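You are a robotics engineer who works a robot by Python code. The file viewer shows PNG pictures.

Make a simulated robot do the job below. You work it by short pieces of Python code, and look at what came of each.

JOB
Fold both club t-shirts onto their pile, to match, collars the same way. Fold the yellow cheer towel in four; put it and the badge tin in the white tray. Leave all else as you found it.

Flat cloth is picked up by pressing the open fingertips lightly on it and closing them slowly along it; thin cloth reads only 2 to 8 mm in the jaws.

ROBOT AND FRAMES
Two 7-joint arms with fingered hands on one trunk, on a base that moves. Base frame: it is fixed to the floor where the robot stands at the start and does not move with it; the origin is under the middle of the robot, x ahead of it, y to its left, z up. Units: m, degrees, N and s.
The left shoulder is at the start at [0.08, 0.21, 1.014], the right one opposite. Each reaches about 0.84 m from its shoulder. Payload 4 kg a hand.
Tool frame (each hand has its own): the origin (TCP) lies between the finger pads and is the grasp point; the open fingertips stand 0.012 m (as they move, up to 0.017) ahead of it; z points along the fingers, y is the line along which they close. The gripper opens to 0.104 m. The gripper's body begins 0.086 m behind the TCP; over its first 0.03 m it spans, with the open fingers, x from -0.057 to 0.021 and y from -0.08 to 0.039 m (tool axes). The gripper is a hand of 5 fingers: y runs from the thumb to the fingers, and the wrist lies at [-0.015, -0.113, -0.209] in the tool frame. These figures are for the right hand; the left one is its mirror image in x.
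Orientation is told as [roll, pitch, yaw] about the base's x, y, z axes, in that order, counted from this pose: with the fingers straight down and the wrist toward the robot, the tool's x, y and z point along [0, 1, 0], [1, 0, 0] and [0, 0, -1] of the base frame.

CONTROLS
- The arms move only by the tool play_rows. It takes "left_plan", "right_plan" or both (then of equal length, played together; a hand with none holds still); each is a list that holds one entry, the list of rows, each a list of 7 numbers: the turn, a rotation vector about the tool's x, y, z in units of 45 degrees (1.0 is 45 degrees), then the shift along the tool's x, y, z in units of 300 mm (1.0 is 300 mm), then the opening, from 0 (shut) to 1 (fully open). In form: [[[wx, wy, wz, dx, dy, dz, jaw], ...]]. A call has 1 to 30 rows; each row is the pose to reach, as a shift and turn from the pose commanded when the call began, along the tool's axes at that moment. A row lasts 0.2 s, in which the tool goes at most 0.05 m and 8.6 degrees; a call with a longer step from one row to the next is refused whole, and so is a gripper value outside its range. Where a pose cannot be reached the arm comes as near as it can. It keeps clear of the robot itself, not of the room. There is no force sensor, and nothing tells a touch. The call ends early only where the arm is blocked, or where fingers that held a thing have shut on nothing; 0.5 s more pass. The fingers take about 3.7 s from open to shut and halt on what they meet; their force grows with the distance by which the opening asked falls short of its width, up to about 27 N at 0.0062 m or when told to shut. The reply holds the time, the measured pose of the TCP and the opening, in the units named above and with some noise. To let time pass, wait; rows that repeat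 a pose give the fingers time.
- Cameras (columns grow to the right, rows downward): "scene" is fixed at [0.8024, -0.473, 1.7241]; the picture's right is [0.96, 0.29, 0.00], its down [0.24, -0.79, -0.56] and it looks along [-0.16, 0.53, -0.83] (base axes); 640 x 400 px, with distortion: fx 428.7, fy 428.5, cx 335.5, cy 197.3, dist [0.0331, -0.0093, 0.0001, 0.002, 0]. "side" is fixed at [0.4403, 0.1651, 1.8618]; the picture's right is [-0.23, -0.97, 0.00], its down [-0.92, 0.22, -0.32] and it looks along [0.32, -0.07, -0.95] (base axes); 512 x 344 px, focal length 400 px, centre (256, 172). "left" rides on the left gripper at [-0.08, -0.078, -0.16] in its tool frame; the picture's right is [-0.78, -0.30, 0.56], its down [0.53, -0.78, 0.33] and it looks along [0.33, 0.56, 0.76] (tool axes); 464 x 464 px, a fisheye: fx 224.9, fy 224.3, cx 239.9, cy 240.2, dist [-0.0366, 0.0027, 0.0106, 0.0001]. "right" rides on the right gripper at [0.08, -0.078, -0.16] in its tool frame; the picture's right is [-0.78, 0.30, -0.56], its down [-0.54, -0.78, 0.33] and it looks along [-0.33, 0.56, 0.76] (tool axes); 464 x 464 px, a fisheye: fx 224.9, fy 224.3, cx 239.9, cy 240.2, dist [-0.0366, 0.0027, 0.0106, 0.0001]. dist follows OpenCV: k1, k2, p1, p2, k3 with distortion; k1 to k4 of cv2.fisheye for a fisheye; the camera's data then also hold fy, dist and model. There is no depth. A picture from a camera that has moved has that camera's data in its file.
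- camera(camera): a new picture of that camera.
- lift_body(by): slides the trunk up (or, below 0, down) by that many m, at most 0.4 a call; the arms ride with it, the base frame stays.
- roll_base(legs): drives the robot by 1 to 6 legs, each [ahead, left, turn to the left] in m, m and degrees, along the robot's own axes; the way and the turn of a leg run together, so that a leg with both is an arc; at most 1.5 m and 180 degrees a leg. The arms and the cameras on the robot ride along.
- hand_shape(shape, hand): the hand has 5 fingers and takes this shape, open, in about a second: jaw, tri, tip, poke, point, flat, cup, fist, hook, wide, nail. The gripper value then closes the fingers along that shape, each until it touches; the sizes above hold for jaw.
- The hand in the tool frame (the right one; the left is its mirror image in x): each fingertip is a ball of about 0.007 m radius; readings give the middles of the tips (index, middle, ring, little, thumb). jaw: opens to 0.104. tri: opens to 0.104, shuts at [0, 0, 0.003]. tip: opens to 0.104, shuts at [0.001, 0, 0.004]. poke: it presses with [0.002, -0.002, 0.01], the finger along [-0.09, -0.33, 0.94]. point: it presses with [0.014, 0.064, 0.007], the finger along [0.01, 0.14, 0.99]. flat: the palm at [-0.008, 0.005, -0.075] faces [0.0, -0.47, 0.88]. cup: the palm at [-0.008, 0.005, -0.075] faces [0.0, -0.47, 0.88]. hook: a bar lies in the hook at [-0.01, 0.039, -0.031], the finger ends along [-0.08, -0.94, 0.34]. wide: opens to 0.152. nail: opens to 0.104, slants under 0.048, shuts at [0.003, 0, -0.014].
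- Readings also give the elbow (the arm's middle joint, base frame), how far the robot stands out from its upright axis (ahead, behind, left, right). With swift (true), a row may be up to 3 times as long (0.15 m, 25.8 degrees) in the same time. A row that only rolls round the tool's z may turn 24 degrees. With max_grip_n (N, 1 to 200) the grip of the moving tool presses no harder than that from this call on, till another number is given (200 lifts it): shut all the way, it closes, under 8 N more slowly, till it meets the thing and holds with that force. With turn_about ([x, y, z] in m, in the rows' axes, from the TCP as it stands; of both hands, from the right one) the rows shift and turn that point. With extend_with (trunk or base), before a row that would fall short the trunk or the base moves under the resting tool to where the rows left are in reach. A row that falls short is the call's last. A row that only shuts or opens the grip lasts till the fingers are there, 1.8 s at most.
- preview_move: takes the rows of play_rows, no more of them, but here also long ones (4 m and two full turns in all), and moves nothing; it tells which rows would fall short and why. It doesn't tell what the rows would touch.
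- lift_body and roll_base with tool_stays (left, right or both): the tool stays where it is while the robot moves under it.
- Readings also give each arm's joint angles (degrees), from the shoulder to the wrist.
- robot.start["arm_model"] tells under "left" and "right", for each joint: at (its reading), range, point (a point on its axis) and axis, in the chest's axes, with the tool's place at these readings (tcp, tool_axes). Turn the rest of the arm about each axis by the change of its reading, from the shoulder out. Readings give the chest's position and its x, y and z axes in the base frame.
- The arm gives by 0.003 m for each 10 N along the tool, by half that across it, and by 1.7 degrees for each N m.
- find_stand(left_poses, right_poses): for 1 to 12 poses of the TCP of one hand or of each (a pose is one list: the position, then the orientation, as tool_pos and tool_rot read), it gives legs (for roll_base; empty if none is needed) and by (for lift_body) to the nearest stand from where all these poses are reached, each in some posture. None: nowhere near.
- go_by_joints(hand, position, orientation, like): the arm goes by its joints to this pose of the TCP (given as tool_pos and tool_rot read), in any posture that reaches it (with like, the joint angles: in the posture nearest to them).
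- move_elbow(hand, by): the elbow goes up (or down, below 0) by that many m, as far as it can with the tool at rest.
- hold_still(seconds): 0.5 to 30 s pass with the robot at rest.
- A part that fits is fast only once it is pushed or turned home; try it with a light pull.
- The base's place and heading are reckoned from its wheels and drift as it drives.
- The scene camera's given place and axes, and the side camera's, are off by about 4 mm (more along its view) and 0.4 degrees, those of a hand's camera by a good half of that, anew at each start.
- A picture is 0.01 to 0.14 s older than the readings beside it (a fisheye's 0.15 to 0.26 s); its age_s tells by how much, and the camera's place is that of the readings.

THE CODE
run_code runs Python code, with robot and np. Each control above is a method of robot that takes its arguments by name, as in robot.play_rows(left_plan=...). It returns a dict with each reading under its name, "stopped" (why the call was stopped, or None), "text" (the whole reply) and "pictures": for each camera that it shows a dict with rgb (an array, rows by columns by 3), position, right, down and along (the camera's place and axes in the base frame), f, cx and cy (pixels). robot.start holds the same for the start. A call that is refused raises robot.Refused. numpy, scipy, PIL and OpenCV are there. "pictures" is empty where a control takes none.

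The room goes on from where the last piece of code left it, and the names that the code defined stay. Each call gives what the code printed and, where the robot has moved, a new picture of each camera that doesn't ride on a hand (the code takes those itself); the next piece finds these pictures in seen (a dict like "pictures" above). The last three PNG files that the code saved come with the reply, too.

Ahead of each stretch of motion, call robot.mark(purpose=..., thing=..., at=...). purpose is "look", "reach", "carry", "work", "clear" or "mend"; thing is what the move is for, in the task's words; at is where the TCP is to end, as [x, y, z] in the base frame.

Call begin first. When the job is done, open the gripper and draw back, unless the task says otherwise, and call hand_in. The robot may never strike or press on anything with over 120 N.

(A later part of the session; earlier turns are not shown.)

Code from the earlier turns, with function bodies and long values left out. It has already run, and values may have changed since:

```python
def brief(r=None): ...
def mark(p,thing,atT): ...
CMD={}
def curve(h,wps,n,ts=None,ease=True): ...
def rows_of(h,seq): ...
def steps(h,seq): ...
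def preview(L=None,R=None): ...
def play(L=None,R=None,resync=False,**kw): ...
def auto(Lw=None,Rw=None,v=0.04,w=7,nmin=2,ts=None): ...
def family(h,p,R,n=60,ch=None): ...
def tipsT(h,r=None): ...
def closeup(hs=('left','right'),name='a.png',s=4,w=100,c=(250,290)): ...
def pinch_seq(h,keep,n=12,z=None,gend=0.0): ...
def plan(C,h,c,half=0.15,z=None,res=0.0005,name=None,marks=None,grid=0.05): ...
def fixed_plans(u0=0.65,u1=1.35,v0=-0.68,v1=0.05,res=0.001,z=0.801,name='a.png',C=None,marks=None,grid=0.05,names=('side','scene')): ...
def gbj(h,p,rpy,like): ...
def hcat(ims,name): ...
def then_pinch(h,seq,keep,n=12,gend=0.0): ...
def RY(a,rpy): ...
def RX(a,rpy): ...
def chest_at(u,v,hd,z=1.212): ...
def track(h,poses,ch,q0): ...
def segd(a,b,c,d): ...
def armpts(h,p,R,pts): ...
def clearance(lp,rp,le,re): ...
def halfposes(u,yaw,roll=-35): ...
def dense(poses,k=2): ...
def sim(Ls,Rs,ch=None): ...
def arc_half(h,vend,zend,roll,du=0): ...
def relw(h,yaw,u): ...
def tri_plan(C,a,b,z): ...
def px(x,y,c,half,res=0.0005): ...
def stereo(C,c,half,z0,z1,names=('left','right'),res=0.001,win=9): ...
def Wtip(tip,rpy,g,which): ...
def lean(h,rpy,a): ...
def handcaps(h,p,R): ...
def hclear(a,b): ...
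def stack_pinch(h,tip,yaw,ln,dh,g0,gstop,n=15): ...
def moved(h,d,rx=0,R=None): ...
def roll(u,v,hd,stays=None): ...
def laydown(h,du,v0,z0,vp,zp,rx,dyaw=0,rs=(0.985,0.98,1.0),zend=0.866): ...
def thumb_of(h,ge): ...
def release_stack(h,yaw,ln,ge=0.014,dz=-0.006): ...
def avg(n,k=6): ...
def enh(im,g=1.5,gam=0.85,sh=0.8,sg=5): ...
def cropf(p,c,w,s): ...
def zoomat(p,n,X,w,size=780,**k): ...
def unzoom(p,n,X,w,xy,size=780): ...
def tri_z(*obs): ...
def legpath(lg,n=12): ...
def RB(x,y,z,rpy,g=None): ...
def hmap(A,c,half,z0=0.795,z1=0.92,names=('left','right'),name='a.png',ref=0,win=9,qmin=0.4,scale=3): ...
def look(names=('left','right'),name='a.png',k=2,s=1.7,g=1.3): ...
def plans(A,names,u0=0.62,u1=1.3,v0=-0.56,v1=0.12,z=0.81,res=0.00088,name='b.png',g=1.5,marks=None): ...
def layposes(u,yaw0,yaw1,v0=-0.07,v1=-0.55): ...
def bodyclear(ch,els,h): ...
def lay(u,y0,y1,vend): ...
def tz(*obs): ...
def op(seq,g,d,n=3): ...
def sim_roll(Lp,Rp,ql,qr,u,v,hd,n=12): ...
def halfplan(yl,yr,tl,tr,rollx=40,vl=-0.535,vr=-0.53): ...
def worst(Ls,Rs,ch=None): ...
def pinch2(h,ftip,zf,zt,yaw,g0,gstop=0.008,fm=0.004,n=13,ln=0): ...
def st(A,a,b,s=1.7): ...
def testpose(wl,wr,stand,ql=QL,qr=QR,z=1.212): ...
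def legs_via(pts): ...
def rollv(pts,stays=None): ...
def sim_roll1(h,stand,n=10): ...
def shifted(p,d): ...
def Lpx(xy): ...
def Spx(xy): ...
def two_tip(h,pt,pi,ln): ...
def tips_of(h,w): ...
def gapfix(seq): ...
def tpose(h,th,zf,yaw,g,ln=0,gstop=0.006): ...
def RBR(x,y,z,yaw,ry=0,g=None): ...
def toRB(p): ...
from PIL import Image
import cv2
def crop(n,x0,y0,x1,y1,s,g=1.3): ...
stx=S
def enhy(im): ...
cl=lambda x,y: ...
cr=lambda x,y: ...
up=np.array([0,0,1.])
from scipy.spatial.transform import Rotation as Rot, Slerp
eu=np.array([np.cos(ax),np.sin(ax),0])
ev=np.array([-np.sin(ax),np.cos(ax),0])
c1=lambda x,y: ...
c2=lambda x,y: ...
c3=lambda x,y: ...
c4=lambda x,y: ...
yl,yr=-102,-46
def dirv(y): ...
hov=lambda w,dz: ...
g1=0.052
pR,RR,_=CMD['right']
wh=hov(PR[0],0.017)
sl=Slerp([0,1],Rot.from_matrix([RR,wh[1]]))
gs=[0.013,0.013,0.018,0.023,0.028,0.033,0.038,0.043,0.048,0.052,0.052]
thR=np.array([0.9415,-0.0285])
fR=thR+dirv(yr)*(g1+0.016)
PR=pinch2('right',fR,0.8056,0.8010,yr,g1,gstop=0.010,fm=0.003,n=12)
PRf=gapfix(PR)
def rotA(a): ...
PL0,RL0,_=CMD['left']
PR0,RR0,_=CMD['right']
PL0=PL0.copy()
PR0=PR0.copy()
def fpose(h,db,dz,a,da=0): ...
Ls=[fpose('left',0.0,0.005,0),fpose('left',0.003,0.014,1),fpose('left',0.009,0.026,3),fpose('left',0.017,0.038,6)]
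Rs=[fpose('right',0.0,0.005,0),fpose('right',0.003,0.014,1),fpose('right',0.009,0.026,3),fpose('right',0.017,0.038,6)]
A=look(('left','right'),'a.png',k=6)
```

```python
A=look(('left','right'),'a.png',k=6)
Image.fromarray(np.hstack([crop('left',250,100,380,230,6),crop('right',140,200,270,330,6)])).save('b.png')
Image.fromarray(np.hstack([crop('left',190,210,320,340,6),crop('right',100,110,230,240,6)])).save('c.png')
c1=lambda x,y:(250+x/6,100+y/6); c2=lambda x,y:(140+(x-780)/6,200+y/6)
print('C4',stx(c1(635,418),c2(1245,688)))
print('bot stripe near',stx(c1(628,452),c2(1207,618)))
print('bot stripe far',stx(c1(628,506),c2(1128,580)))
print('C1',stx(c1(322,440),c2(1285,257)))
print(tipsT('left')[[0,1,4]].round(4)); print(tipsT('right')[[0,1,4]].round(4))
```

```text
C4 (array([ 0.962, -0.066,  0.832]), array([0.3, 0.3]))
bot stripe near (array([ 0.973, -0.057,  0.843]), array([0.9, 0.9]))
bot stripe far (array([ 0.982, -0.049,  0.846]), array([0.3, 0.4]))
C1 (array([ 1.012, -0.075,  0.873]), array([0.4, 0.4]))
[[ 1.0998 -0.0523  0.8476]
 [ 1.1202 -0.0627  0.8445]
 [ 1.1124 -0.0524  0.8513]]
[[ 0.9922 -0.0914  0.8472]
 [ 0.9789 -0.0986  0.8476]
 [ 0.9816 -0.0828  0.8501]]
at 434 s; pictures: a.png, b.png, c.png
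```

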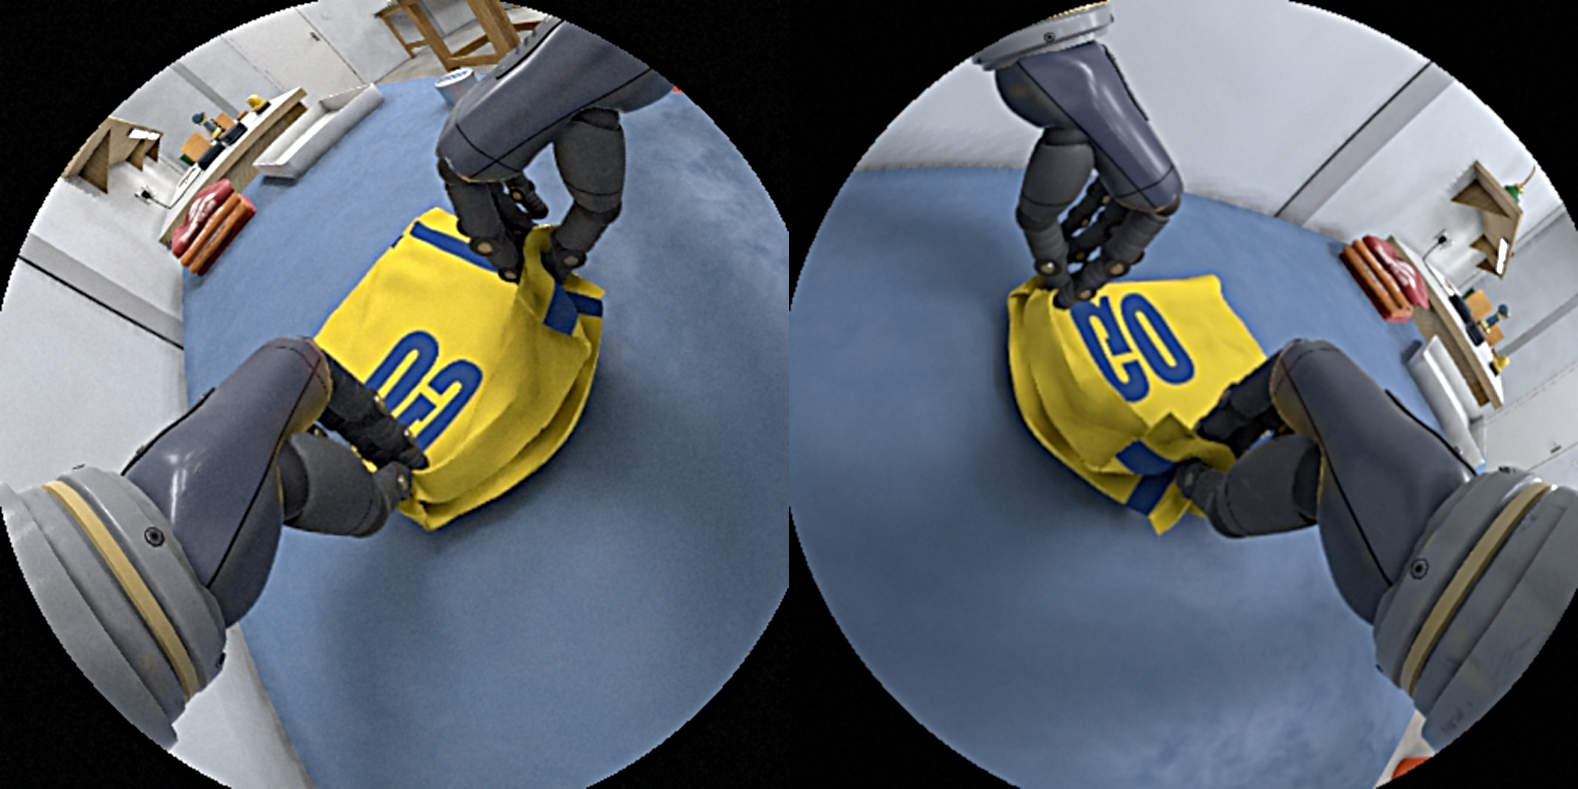

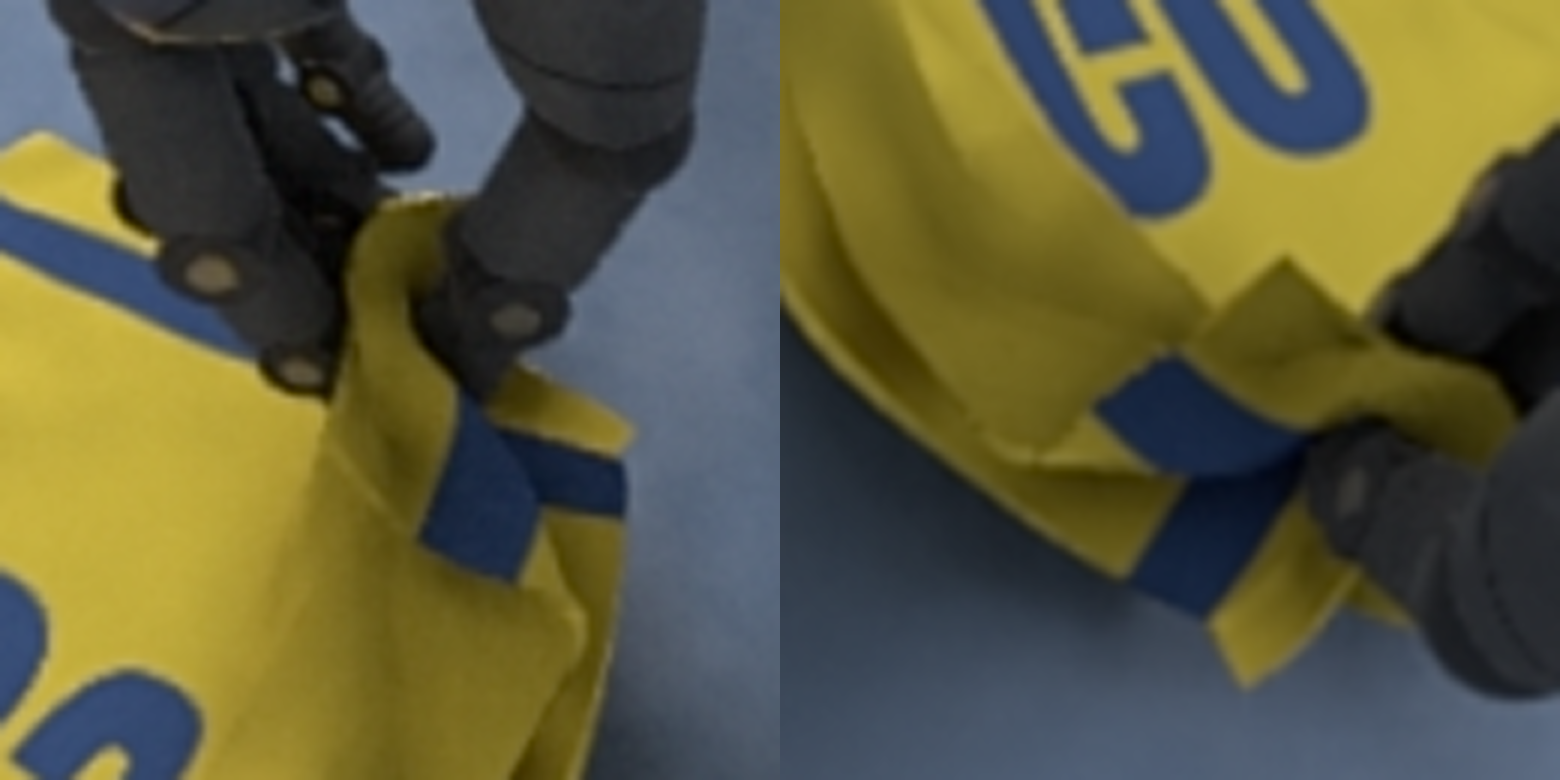

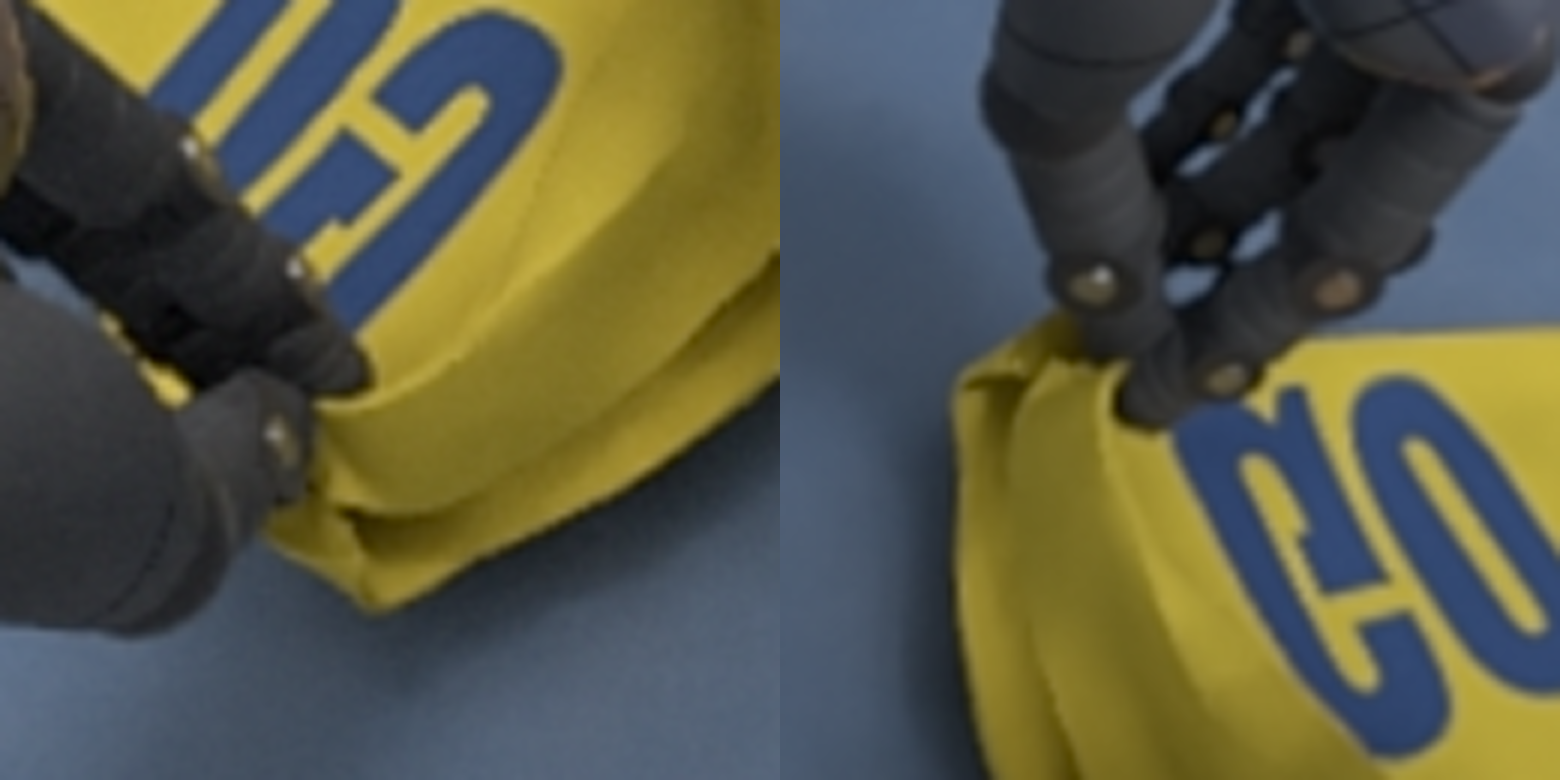

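```python
arc=[(0.027,0.050,9),(0.040,0.061,13),(0.055,0.070,17),(0.072,0.075,21),(0.090,0.076,25),(0.107,0.072,29),(0.122,0.065,32),(0.135,0.056,35),(0.145,0.046,37)]
Ls=[fpose('left',db*1.03,dz,a) for db,dz,a in arc]; Rs=[fpose('right',db*0.97,dz*0.96,a) for db,dz,a in arc]
print(preview(Ls,Rs)[:30]); sim(Ls,Rs)
play(Ls,Rs); brief()
A=look(('left','right'),'a.png',k=4)
p=avg('scene',8); c=cv2.resize(p['rgb'][130:280,440:610].astype(np.uint8),None,fx=6,fy=6,interpolation=cv2.INTER_CUBIC)
Image.fromarray(np.clip(c*1.2,0,255).astype(np.uint8)).save('b.png')
fixed_plans(0.85,1.25,-0.38,0.08,0.0006,0.806,'c.png')
```

```text
every row is in reach
left fin
left err 0.0001 margin 32 lowest elbow [0.95 0.25 1.07] end q [ 29.  75. -90.  50.  92. -83. -42.] elb [1.05 0.06 1.13]
right err 0.0000 margin 13 lowest elbow [ 0.64 -0.34  0.95] end q [-12.  32. -41.  87.  10. -85.  75.] elb [ 0.64 -0.34  0.95]
clear 0.043
left T [ 1.1295 -0.1808  0.8579] rpyT [ -13.3   29.3 -104.8] gap 0.0 q [30.1, 75.2, -90.7, 51.6, 92.0, -82.6, -42.1] elb [1.04 0.06 1.14]
right T [ 0.9976 -0.2054  0.8557] rpyT [ 21.8  17.6 -45. ] gap 0.0043 q [-12.0, 31.8, -41.8, 86.8, 9.8, -85.5, 75.9] elb [ 0.64 -0.34  0.95]
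base T [ 0.568 -0.056] -34.8 chest z 1.213 clock 436.4 stopped None
at 436 s; pictures: scene, side, a.png, b.png, c.png
```

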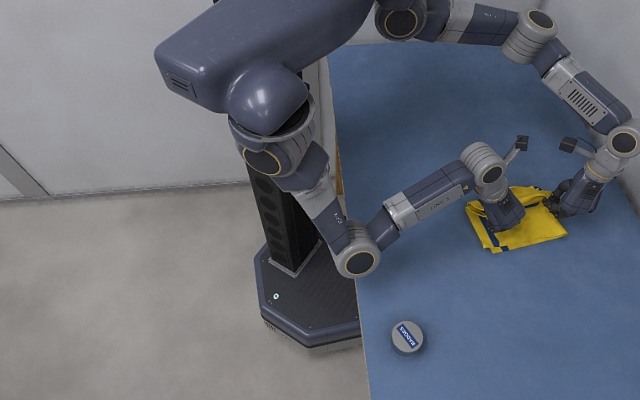

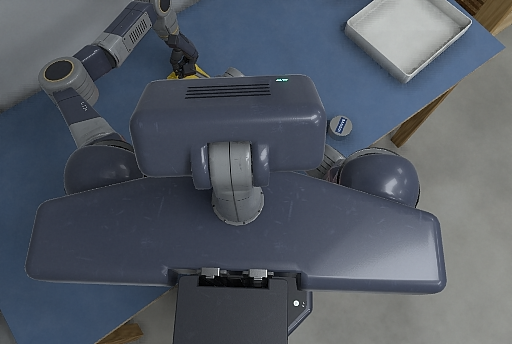

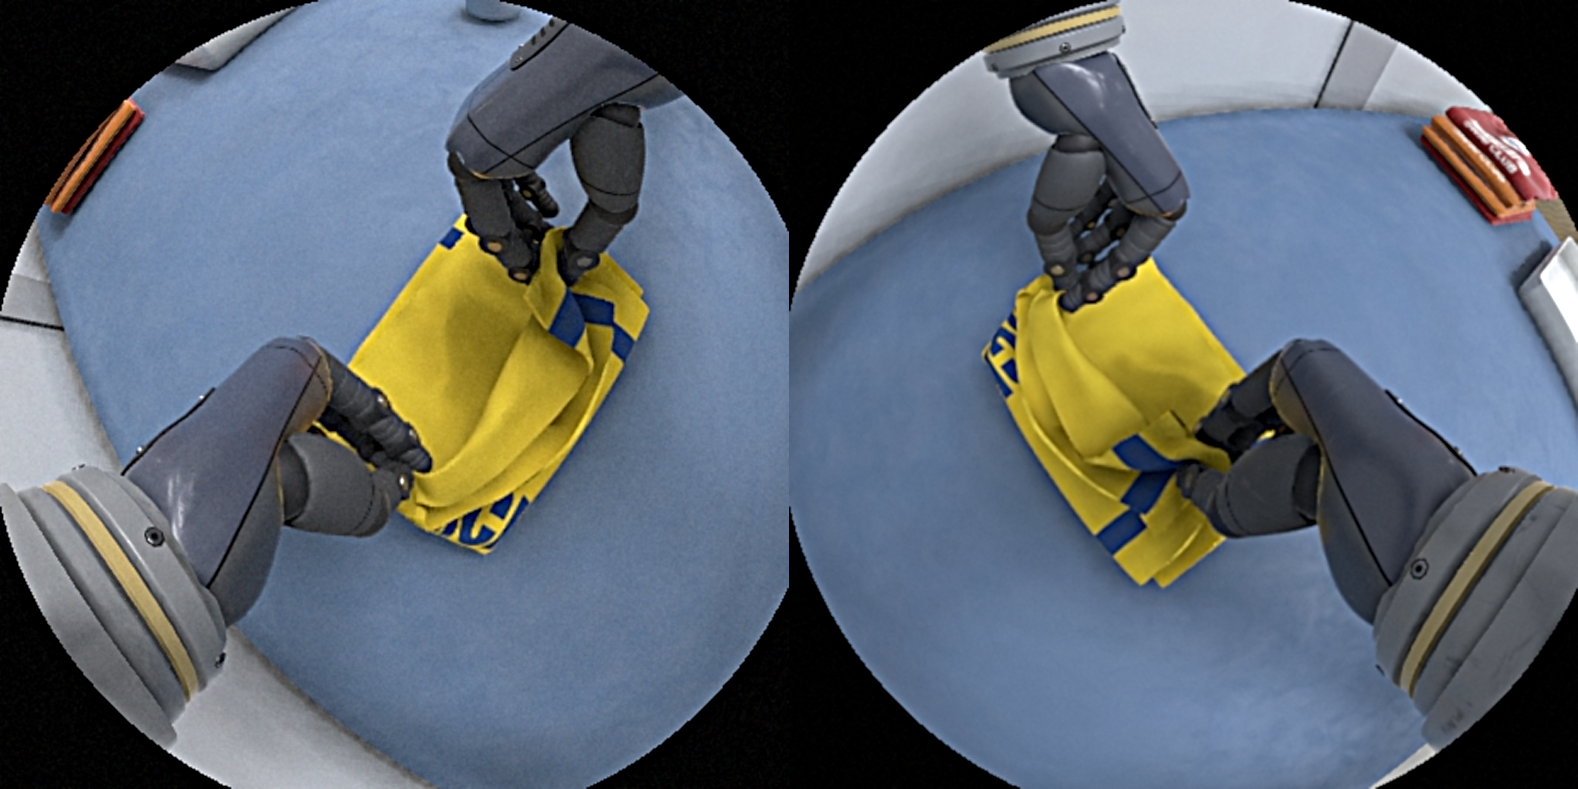

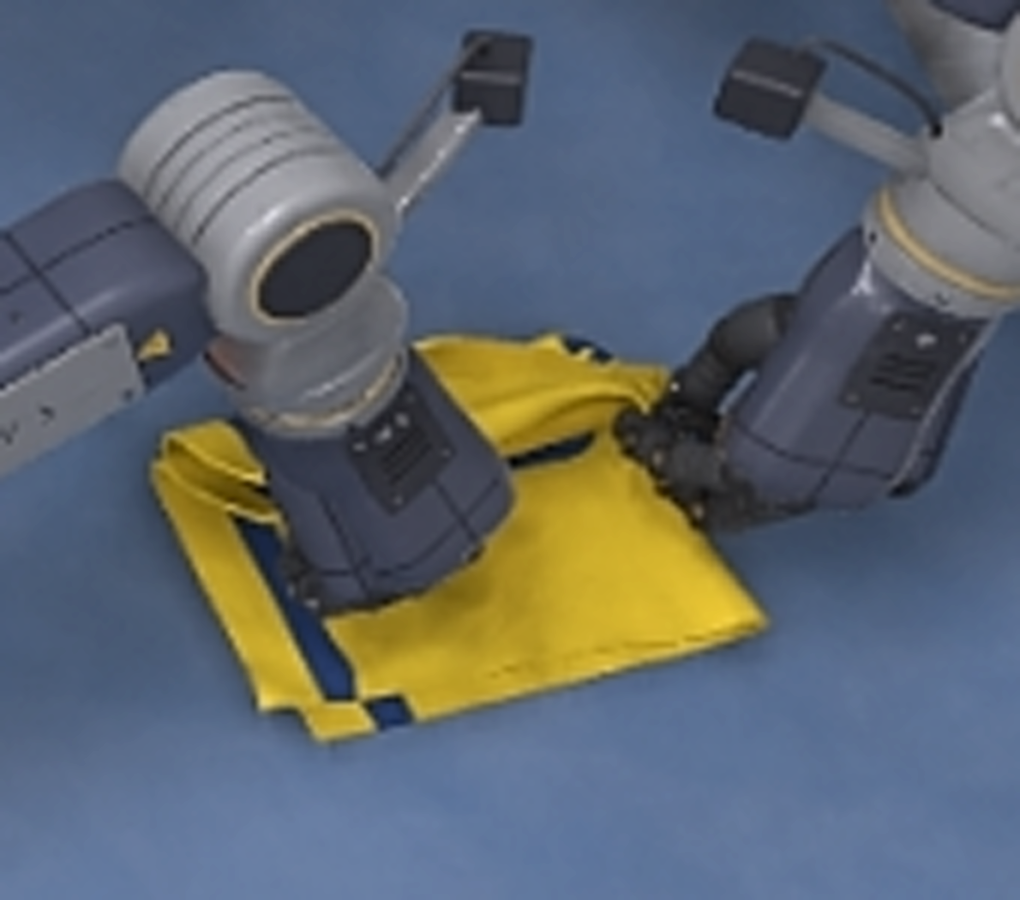

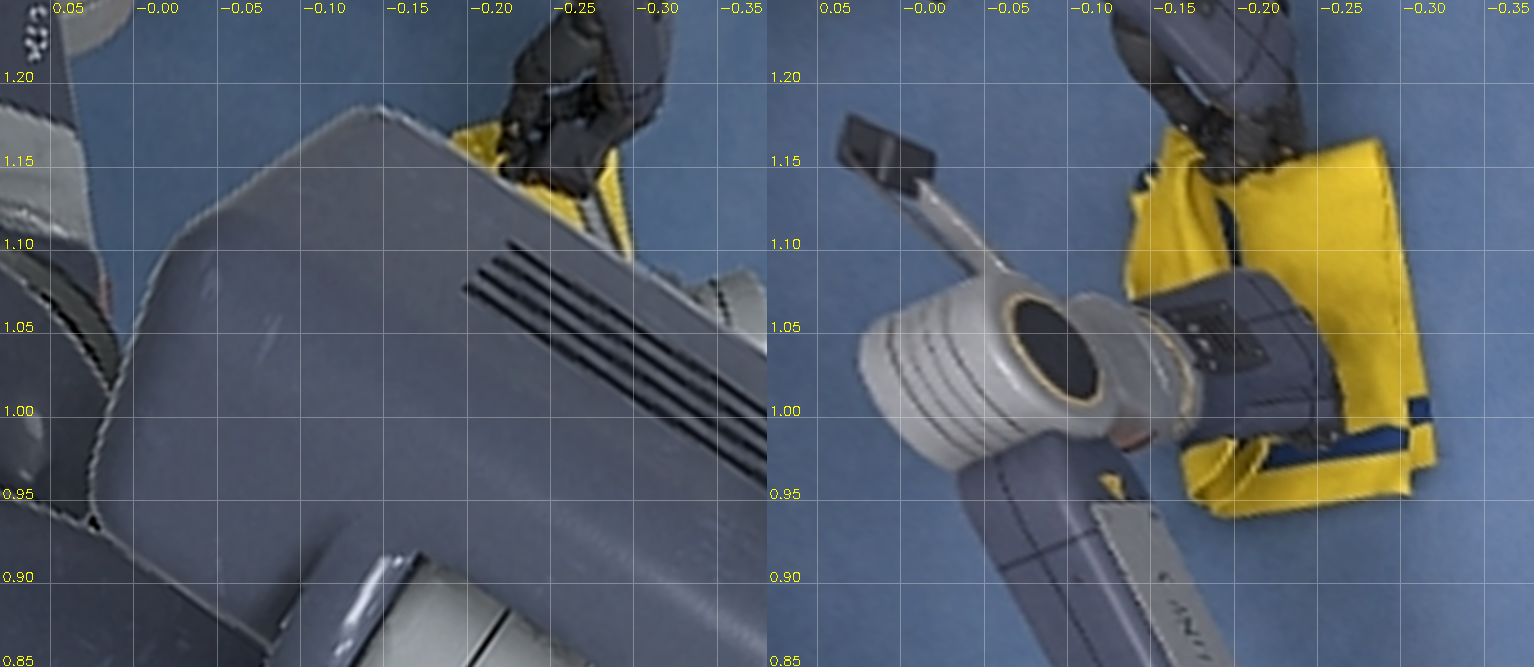

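```python
Image.fromarray(enhy(crop('left',200,110,400,340,5,1.0))).save('a.png')
Image.fromarray(enhy(crop('right',100,140,300,370,5,1.0))).save('b.png')
plans(A,('left','right'),0.90,1.22,-0.33,-0.08,0.82,0.00035,'c.png',1.2,marks=None)
```

```text
at 436 s; pictures: a.png, b.png, c.png
```

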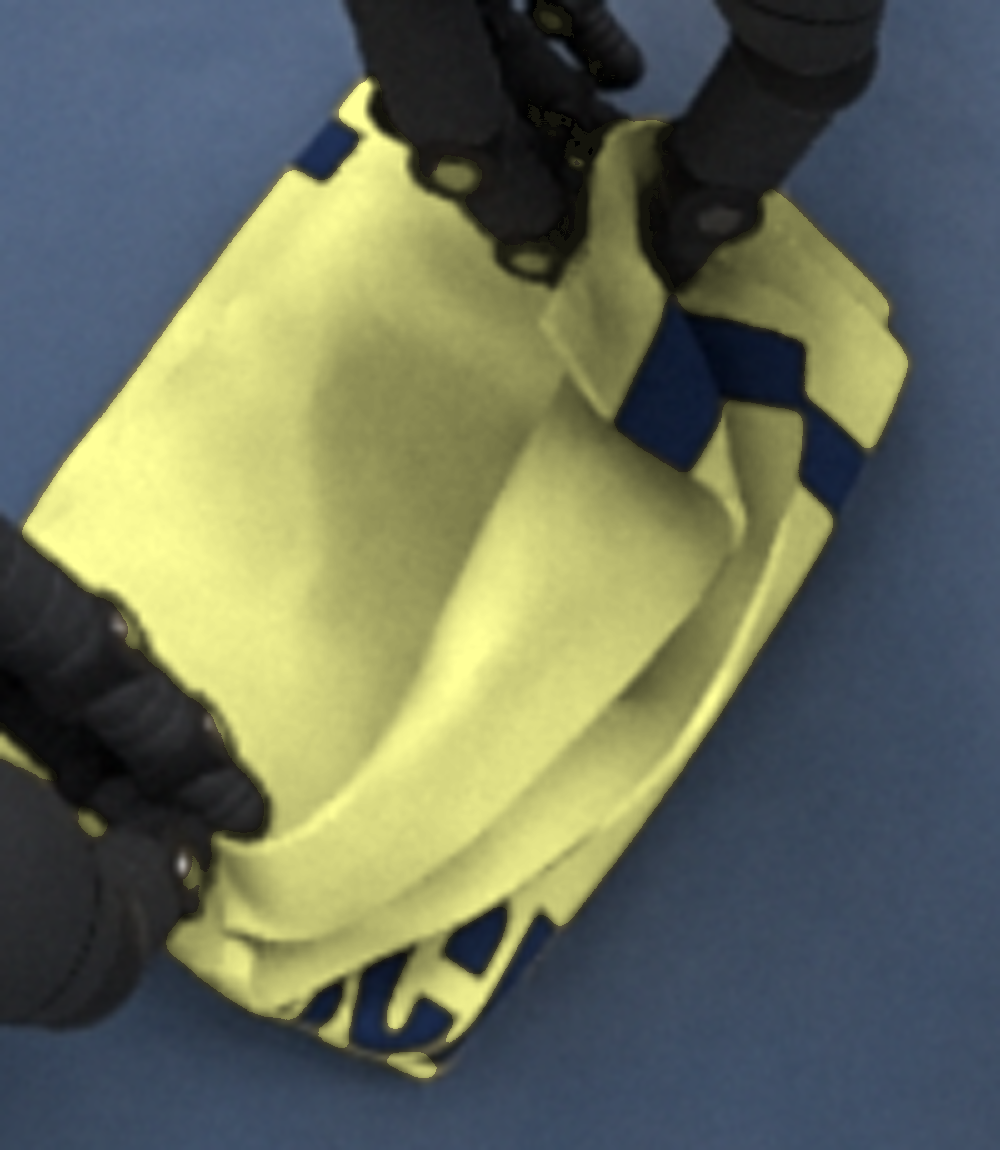

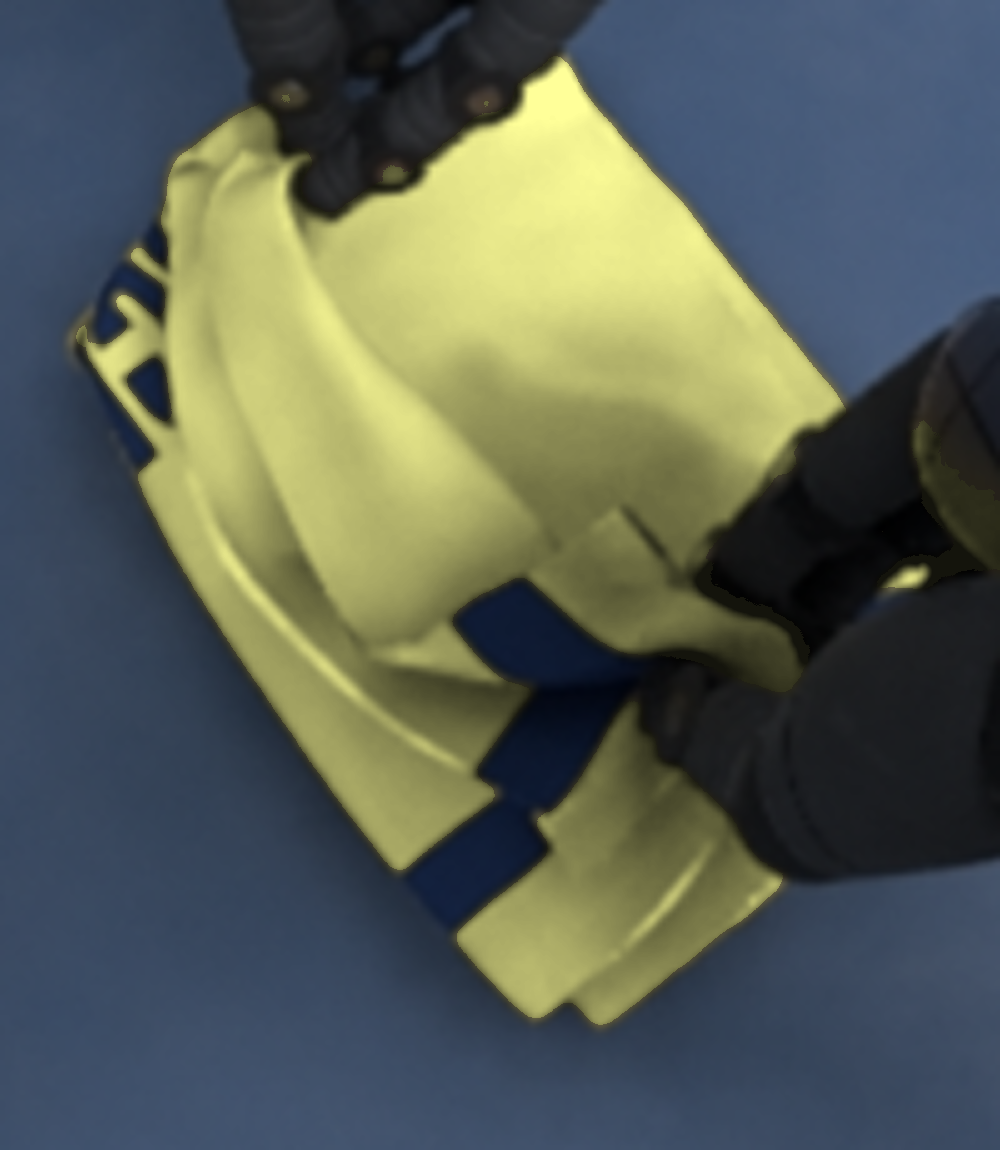

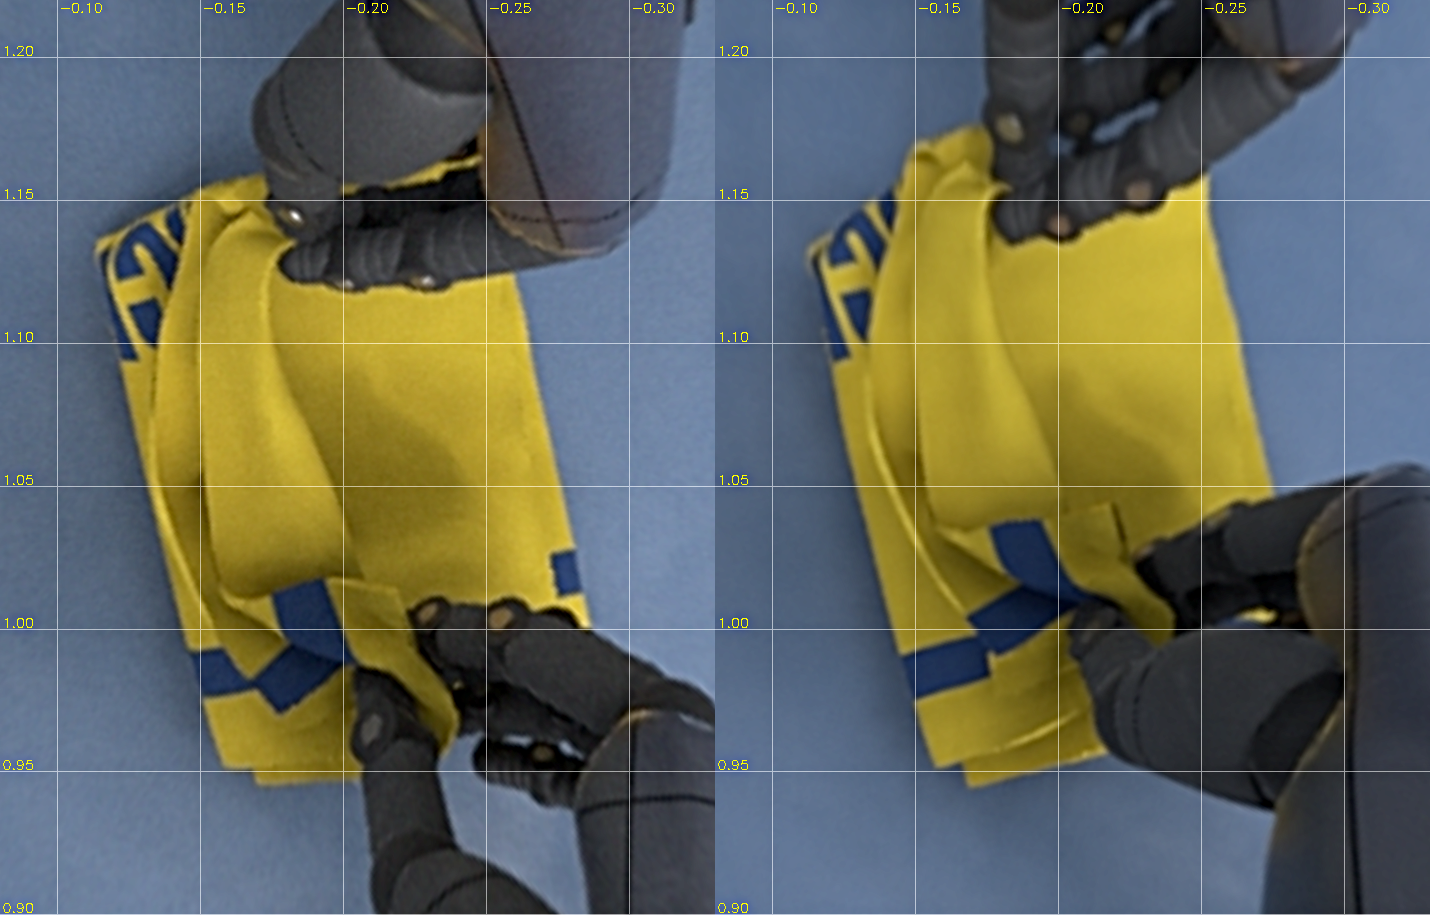

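```python
def rel_seq(h,db1,dz1):
    out=[]
    db0,dz0=(0.145*1.03,0.046) if h=='left' else (0.145*0.97,0.046*0.96)
    for t,tz in ((0.35,0.2),(0.65,0.5),(0.88,0.8),(1,1)):
        out.append(fpose(h,db0+(db1-db0)*t,dz0+(dz1-dz0)*tz,37))
    p,R,_=out[-1]
    ft=tips_of(h,(p,R,0.008))[:2].mean(0)
    gs=[0.013,0.013,0.018,0.023,0.028,0.033,0.038,0.043]
    for i,g in enumerate(gs):
        t=max(0,i-1)/(len(gs)-2)
        Rn=fpose(h,0,0,37-20*t)[1]
        w=(p,Rn,g); ge=(0.008,0.012)[i] if i<2 else g-0.002
        d=ft-ev*0.012*t-tips_of(h,(p,Rn,ge))[:2].mean(0)
        out.append((p+d,Rn,g))
    return out
Ls=rel_seq('left',0.182,0.024); Rs=rel_seq('right',0.163,0.025)
for h,P in (('left',Ls),('right',Rs)):
    for w in (P[3],P[7],P[-1]): print(h,np.round(w[0],4),round(w[2],4),np.round(tips_of(h,w),4).tolist())
print(preview(Ls,Rs)[:30]); sim(Ls,Rs)
play(Ls,Rs); brief()
A=look(('left','right'),'a.png',k=4)
p=avg('scene',8); c=cv2.resize(p['rgb'][130:280,440:610].astype(np.uint8),None,fx=6,fy=6,interpolation=cv2.INTER_CUBIC)
Image.fromarray(np.clip(c*1.2,0,255).astype(np.uint8)).save('b.png')
plans(A,('left','right'),0.90,1.22,-0.33,-0.08,0.82,0.00035,'c.png',1.2,marks=None)
```

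```text
left [ 1.1336 -0.2126  0.836 ] 0.0 [[1.1256, -0.2164, 0.8299], [1.142, -0.2188, 0.8264], [1.1587, -0.2241, 0.8258], [1.1351, -0.2043, 0.8374]]
left [ 1.1354 -0.2097  0.8376] 0.023 [[1.125, -0.2245, 0.8273], [1.1415, -0.2272, 0.8244], [1.1581, -0.2325, 0.8247], [1.1394, -0.191, 0.8425]]
left [ 1.1384 -0.2058  0.8357] 0.043 [[1.1261, -0.2322, 0.8269], [1.1427, -0.2355, 0.8252], [1.1593, -0.2405, 0.8272], [1.1444, -0.1769, 0.8382]]
right [ 0.9999 -0.2269  0.836 ] 0.0 [[1.01, -0.227, 0.8322], [0.9975, -0.2368, 0.8261], [0.9854, -0.2491, 0.8234], [0.9947, -0.2201, 0.8358]]
right [ 0.996  -0.2254  0.8363] 0.023 [[1.0139, -0.234, 0.8302], [1.0015, -0.2445, 0.8252], [0.9894, -0.2571, 0.8236], [0.983, -0.2106, 0.8377]]
right [ 0.99   -0.2245  0.833 ] 0.043 [[1.0149, -0.2415, 0.8293], [1.0027, -0.2529, 0.8264], [0.9906, -0.2655, 0.8274], [0.9702, -0.2025, 0.8307]]
every row is in reach
left fin
left err 0.0002 margin 32 lowest elbow [1.03 0.11 1.1 ] end q [ 39.  68. -86.  58.  93. -69. -52.] elb [1.03 0.11 1.1 ]
right err 0.0002 margin 27 lowest elbow [ 0.63 -0.35  0.95] end q [-14.  30. -50.  85. -10. -88.  79.] elb [ 0.64 -0.34  0.95]
clear 0.044
left T [ 1.1388 -0.2064  0.8361] rpyT [  -5.7   10.5 -102.4] gap 0.0397 q [39.6, 67.8, -85.9, 58.4, 93.2, -68.6, -52.1] elb [1.03 0.11 1.1 ]
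right T [ 0.9907 -0.2252  0.8335] rpyT [  9.9   1.2 -47. ] gap 0.0424 q [-13.9, 30.7, -51.6, 85.7, -9.2, -88.2, 79.5] elb [ 0.64 -0.34  0.95]
base T [ 0.568 -0.056] -34.8 chest z 1.2115 clock 439.9 stopped None
at 440 s; pictures: scene, side, a.png, b.png, c.png
```

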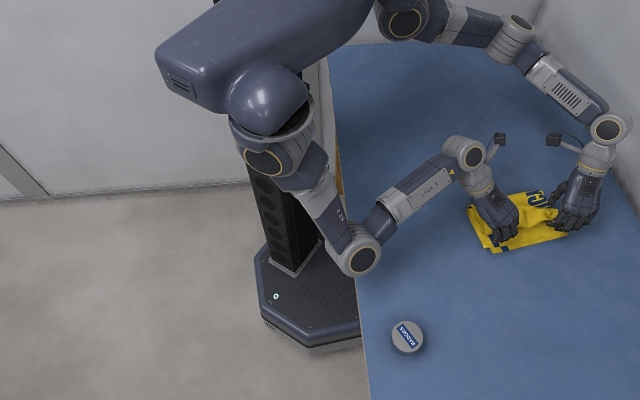

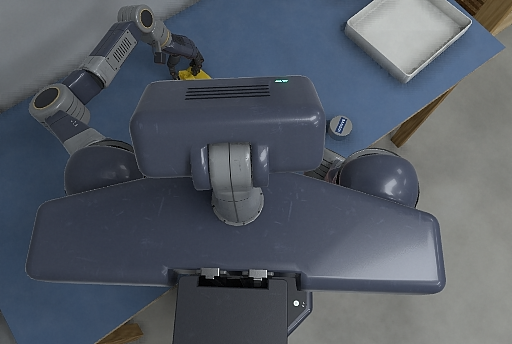

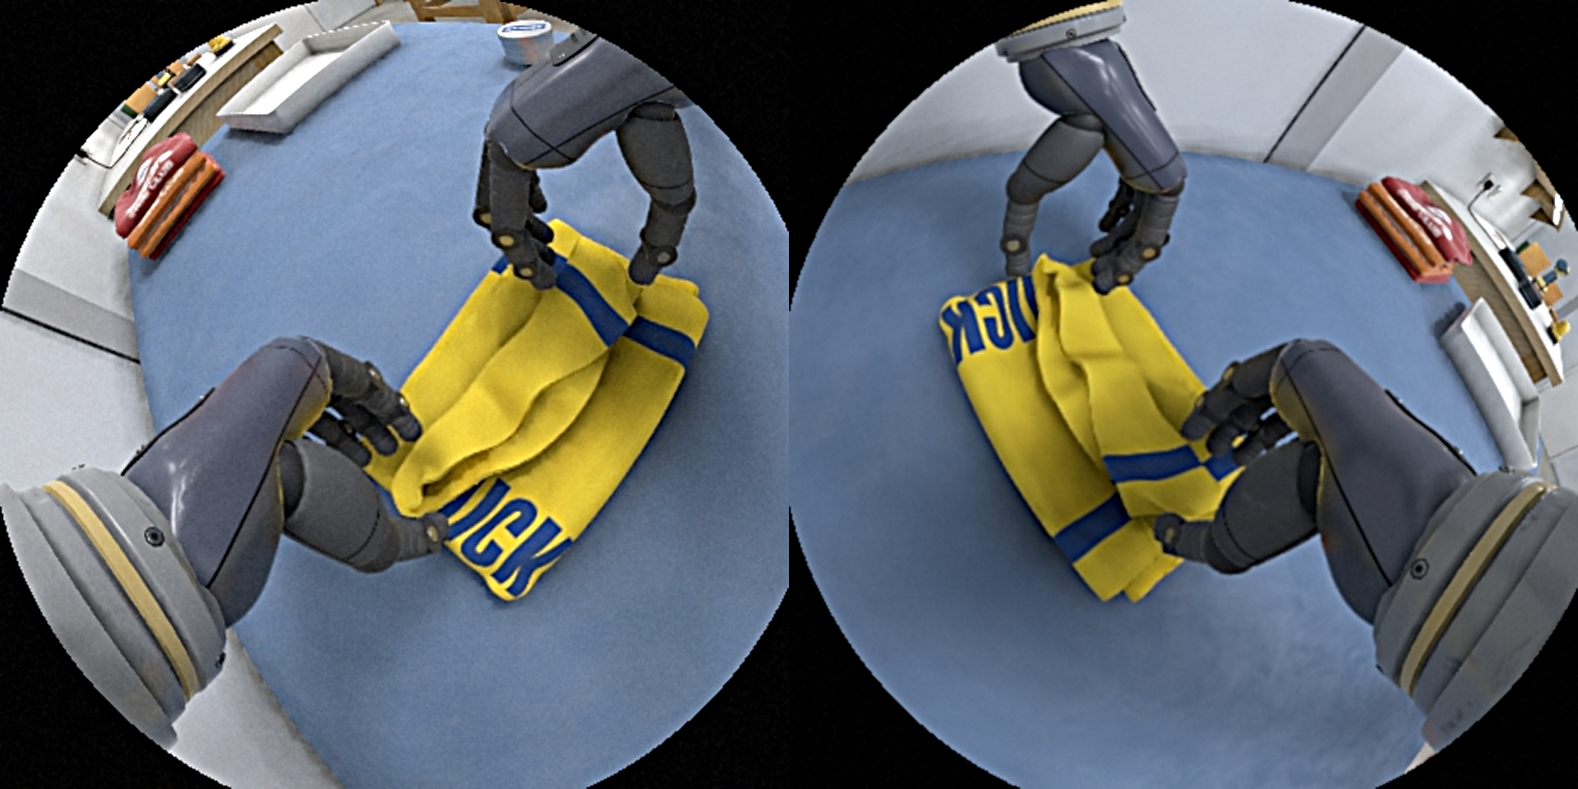

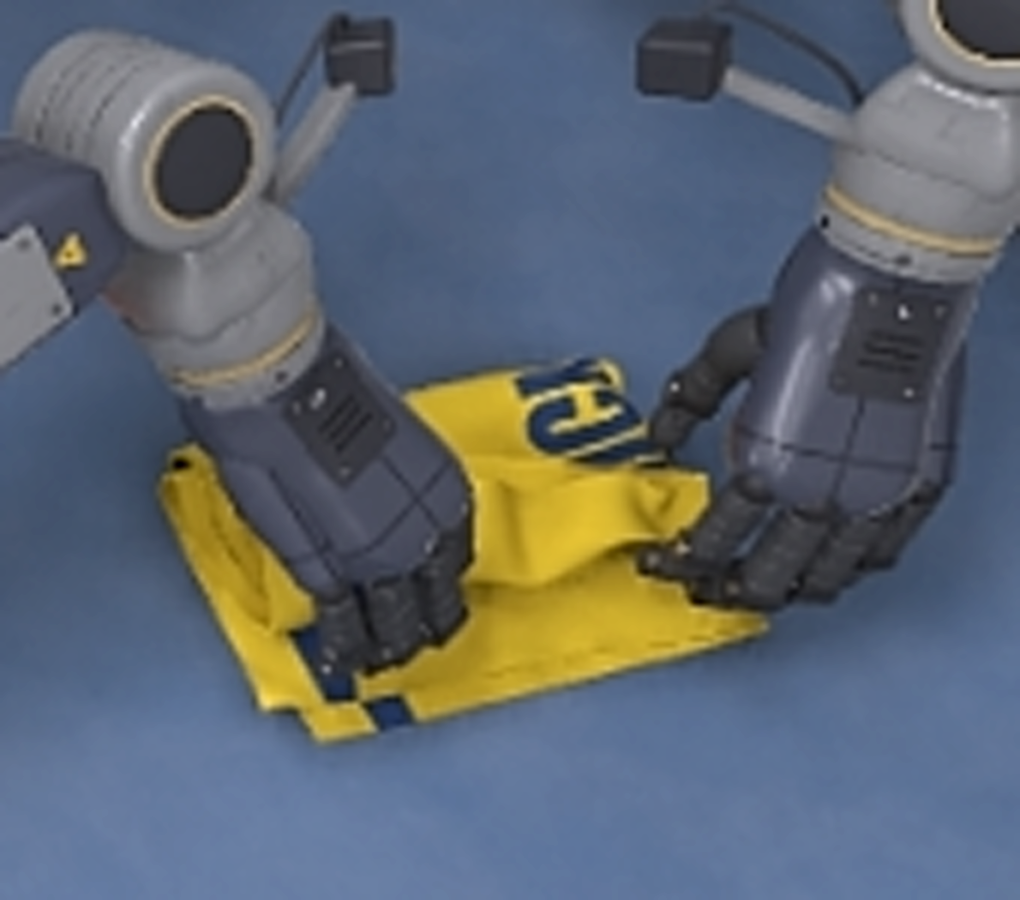

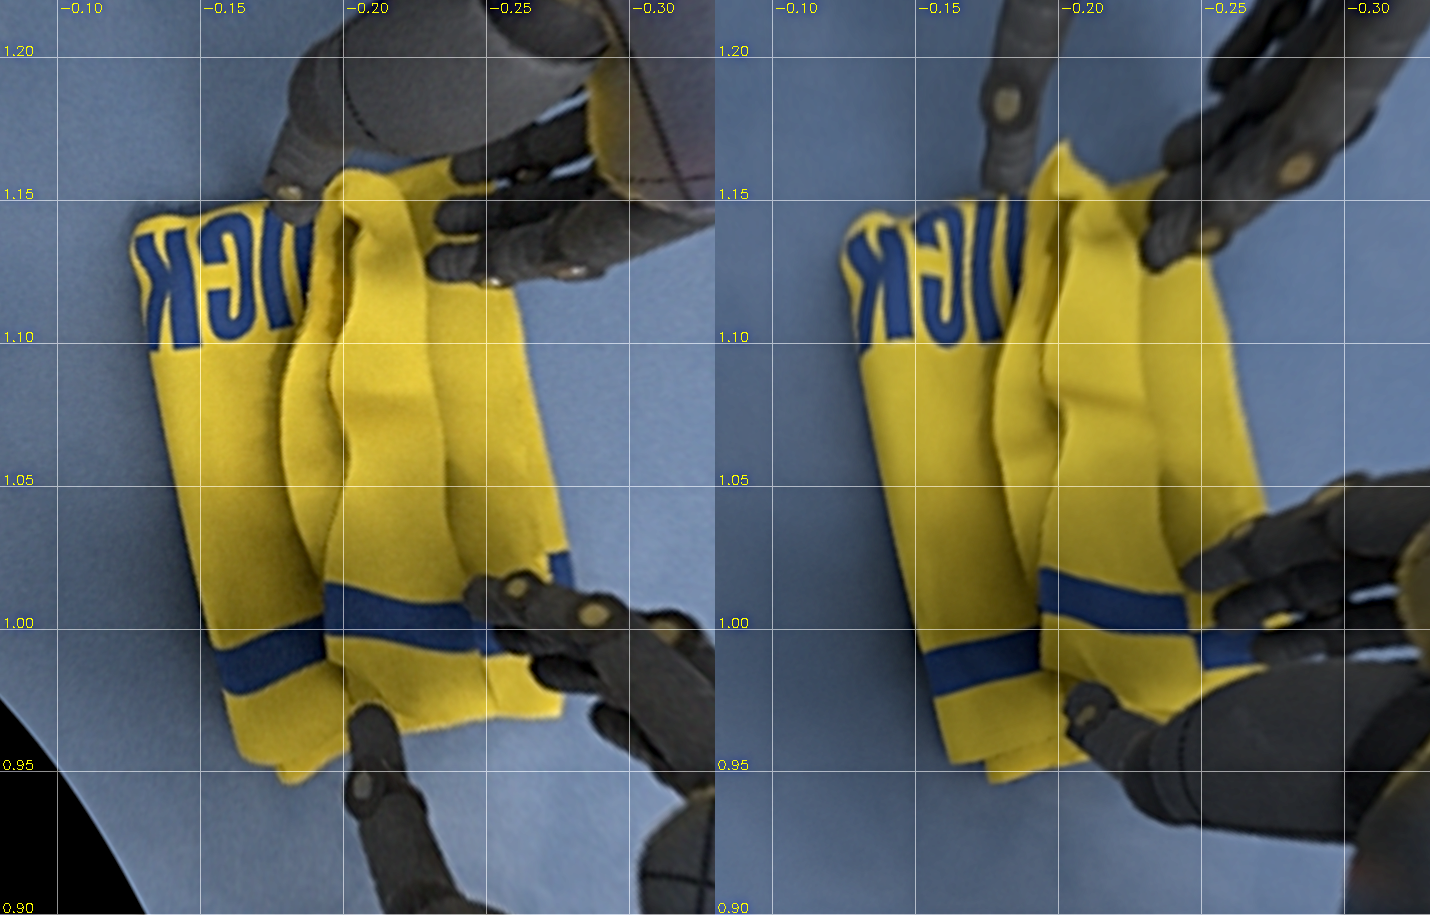

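```python
print(st(A,(610,345),(1103,459)), st(A,(632,322),(1115,482)))
print('far corner',st(A,(415,515),(1047,255)))
def spread_pose(h,th,mid,ln):
    # thumb tip at th, middle fingertip at mid
    ix=np.array(mid,float)
    for _ in range(6):
        w=two_tip(h,np.array(th,float),ix,ln); t=tips_of(h,w)
        ix=ix+(np.array(mid)-t[1])
    return w
for ln in (-12,12):
    for h,th,m in (('left',(1.10,-0.147,0.815),(1.113,-0.19,0.819)),('right',(1.0,-0.162,0.815),(1.0,-0.2,0.819))):
        w=spread_pose(h,th,m,ln); print(h,ln,np.round(w[0],3),round(w[2],3),np.round(tips_of(h,w),4).tolist())
```

```text
(array([ 1.018, -0.191,  0.828]), array([0.2, 0.2])) (array([ 1.004, -0.189,  0.838]), array([0.2, 0.2]))
far corner (array([ 1.146, -0.193,  0.842]), array([3.9, 3.1]))
left -12 [ 1.102 -0.168  0.822] 0.028 [[1.0964, -0.1904, 0.8225], [1.113, -0.19, 0.819], [1.1305, -0.19, 0.8196], [1.1, -0.147, 0.815]]
right -12 [ 1.004 -0.179  0.821] 0.021 [[1.0158, -0.1947, 0.8225], [1.0, -0.2, 0.819], [0.9835, -0.2057, 0.8196], [1.0, -0.162, 0.815]]
left 12 [ 1.1   -0.169  0.819] 0.028 [[1.0964, -0.191, 0.8155], [1.113, -0.19, 0.819], [1.1288, -0.1898, 0.8265], [1.1, -0.147, 0.815]]
right 12 [ 1.006 -0.179  0.819] 0.021 [[1.016, -0.1954, 0.8155], [1.0, -0.2, 0.819], [0.985, -0.2049, 0.8265], [1.0, -0.162, 0.815]]
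at 440 s; pictures: none, as the robot has not moved
```

```python
A=look(('left','right'),'a.png',k=10)
Image.fromarray(np.hstack([enhy(crop('left',310,130,420,240,8,1.0)),enhy(crop('right',160,240,270,350,8,1.0))])).save('a.png')
Image.fromarray(np.hstack([enhy(crop('left',215,230,325,340,8,1.0)),enhy(crop('right',100,135,210,245,8,1.0))])).save('b.png')
```

```text
at 440 s; pictures: a.png, b.png
```

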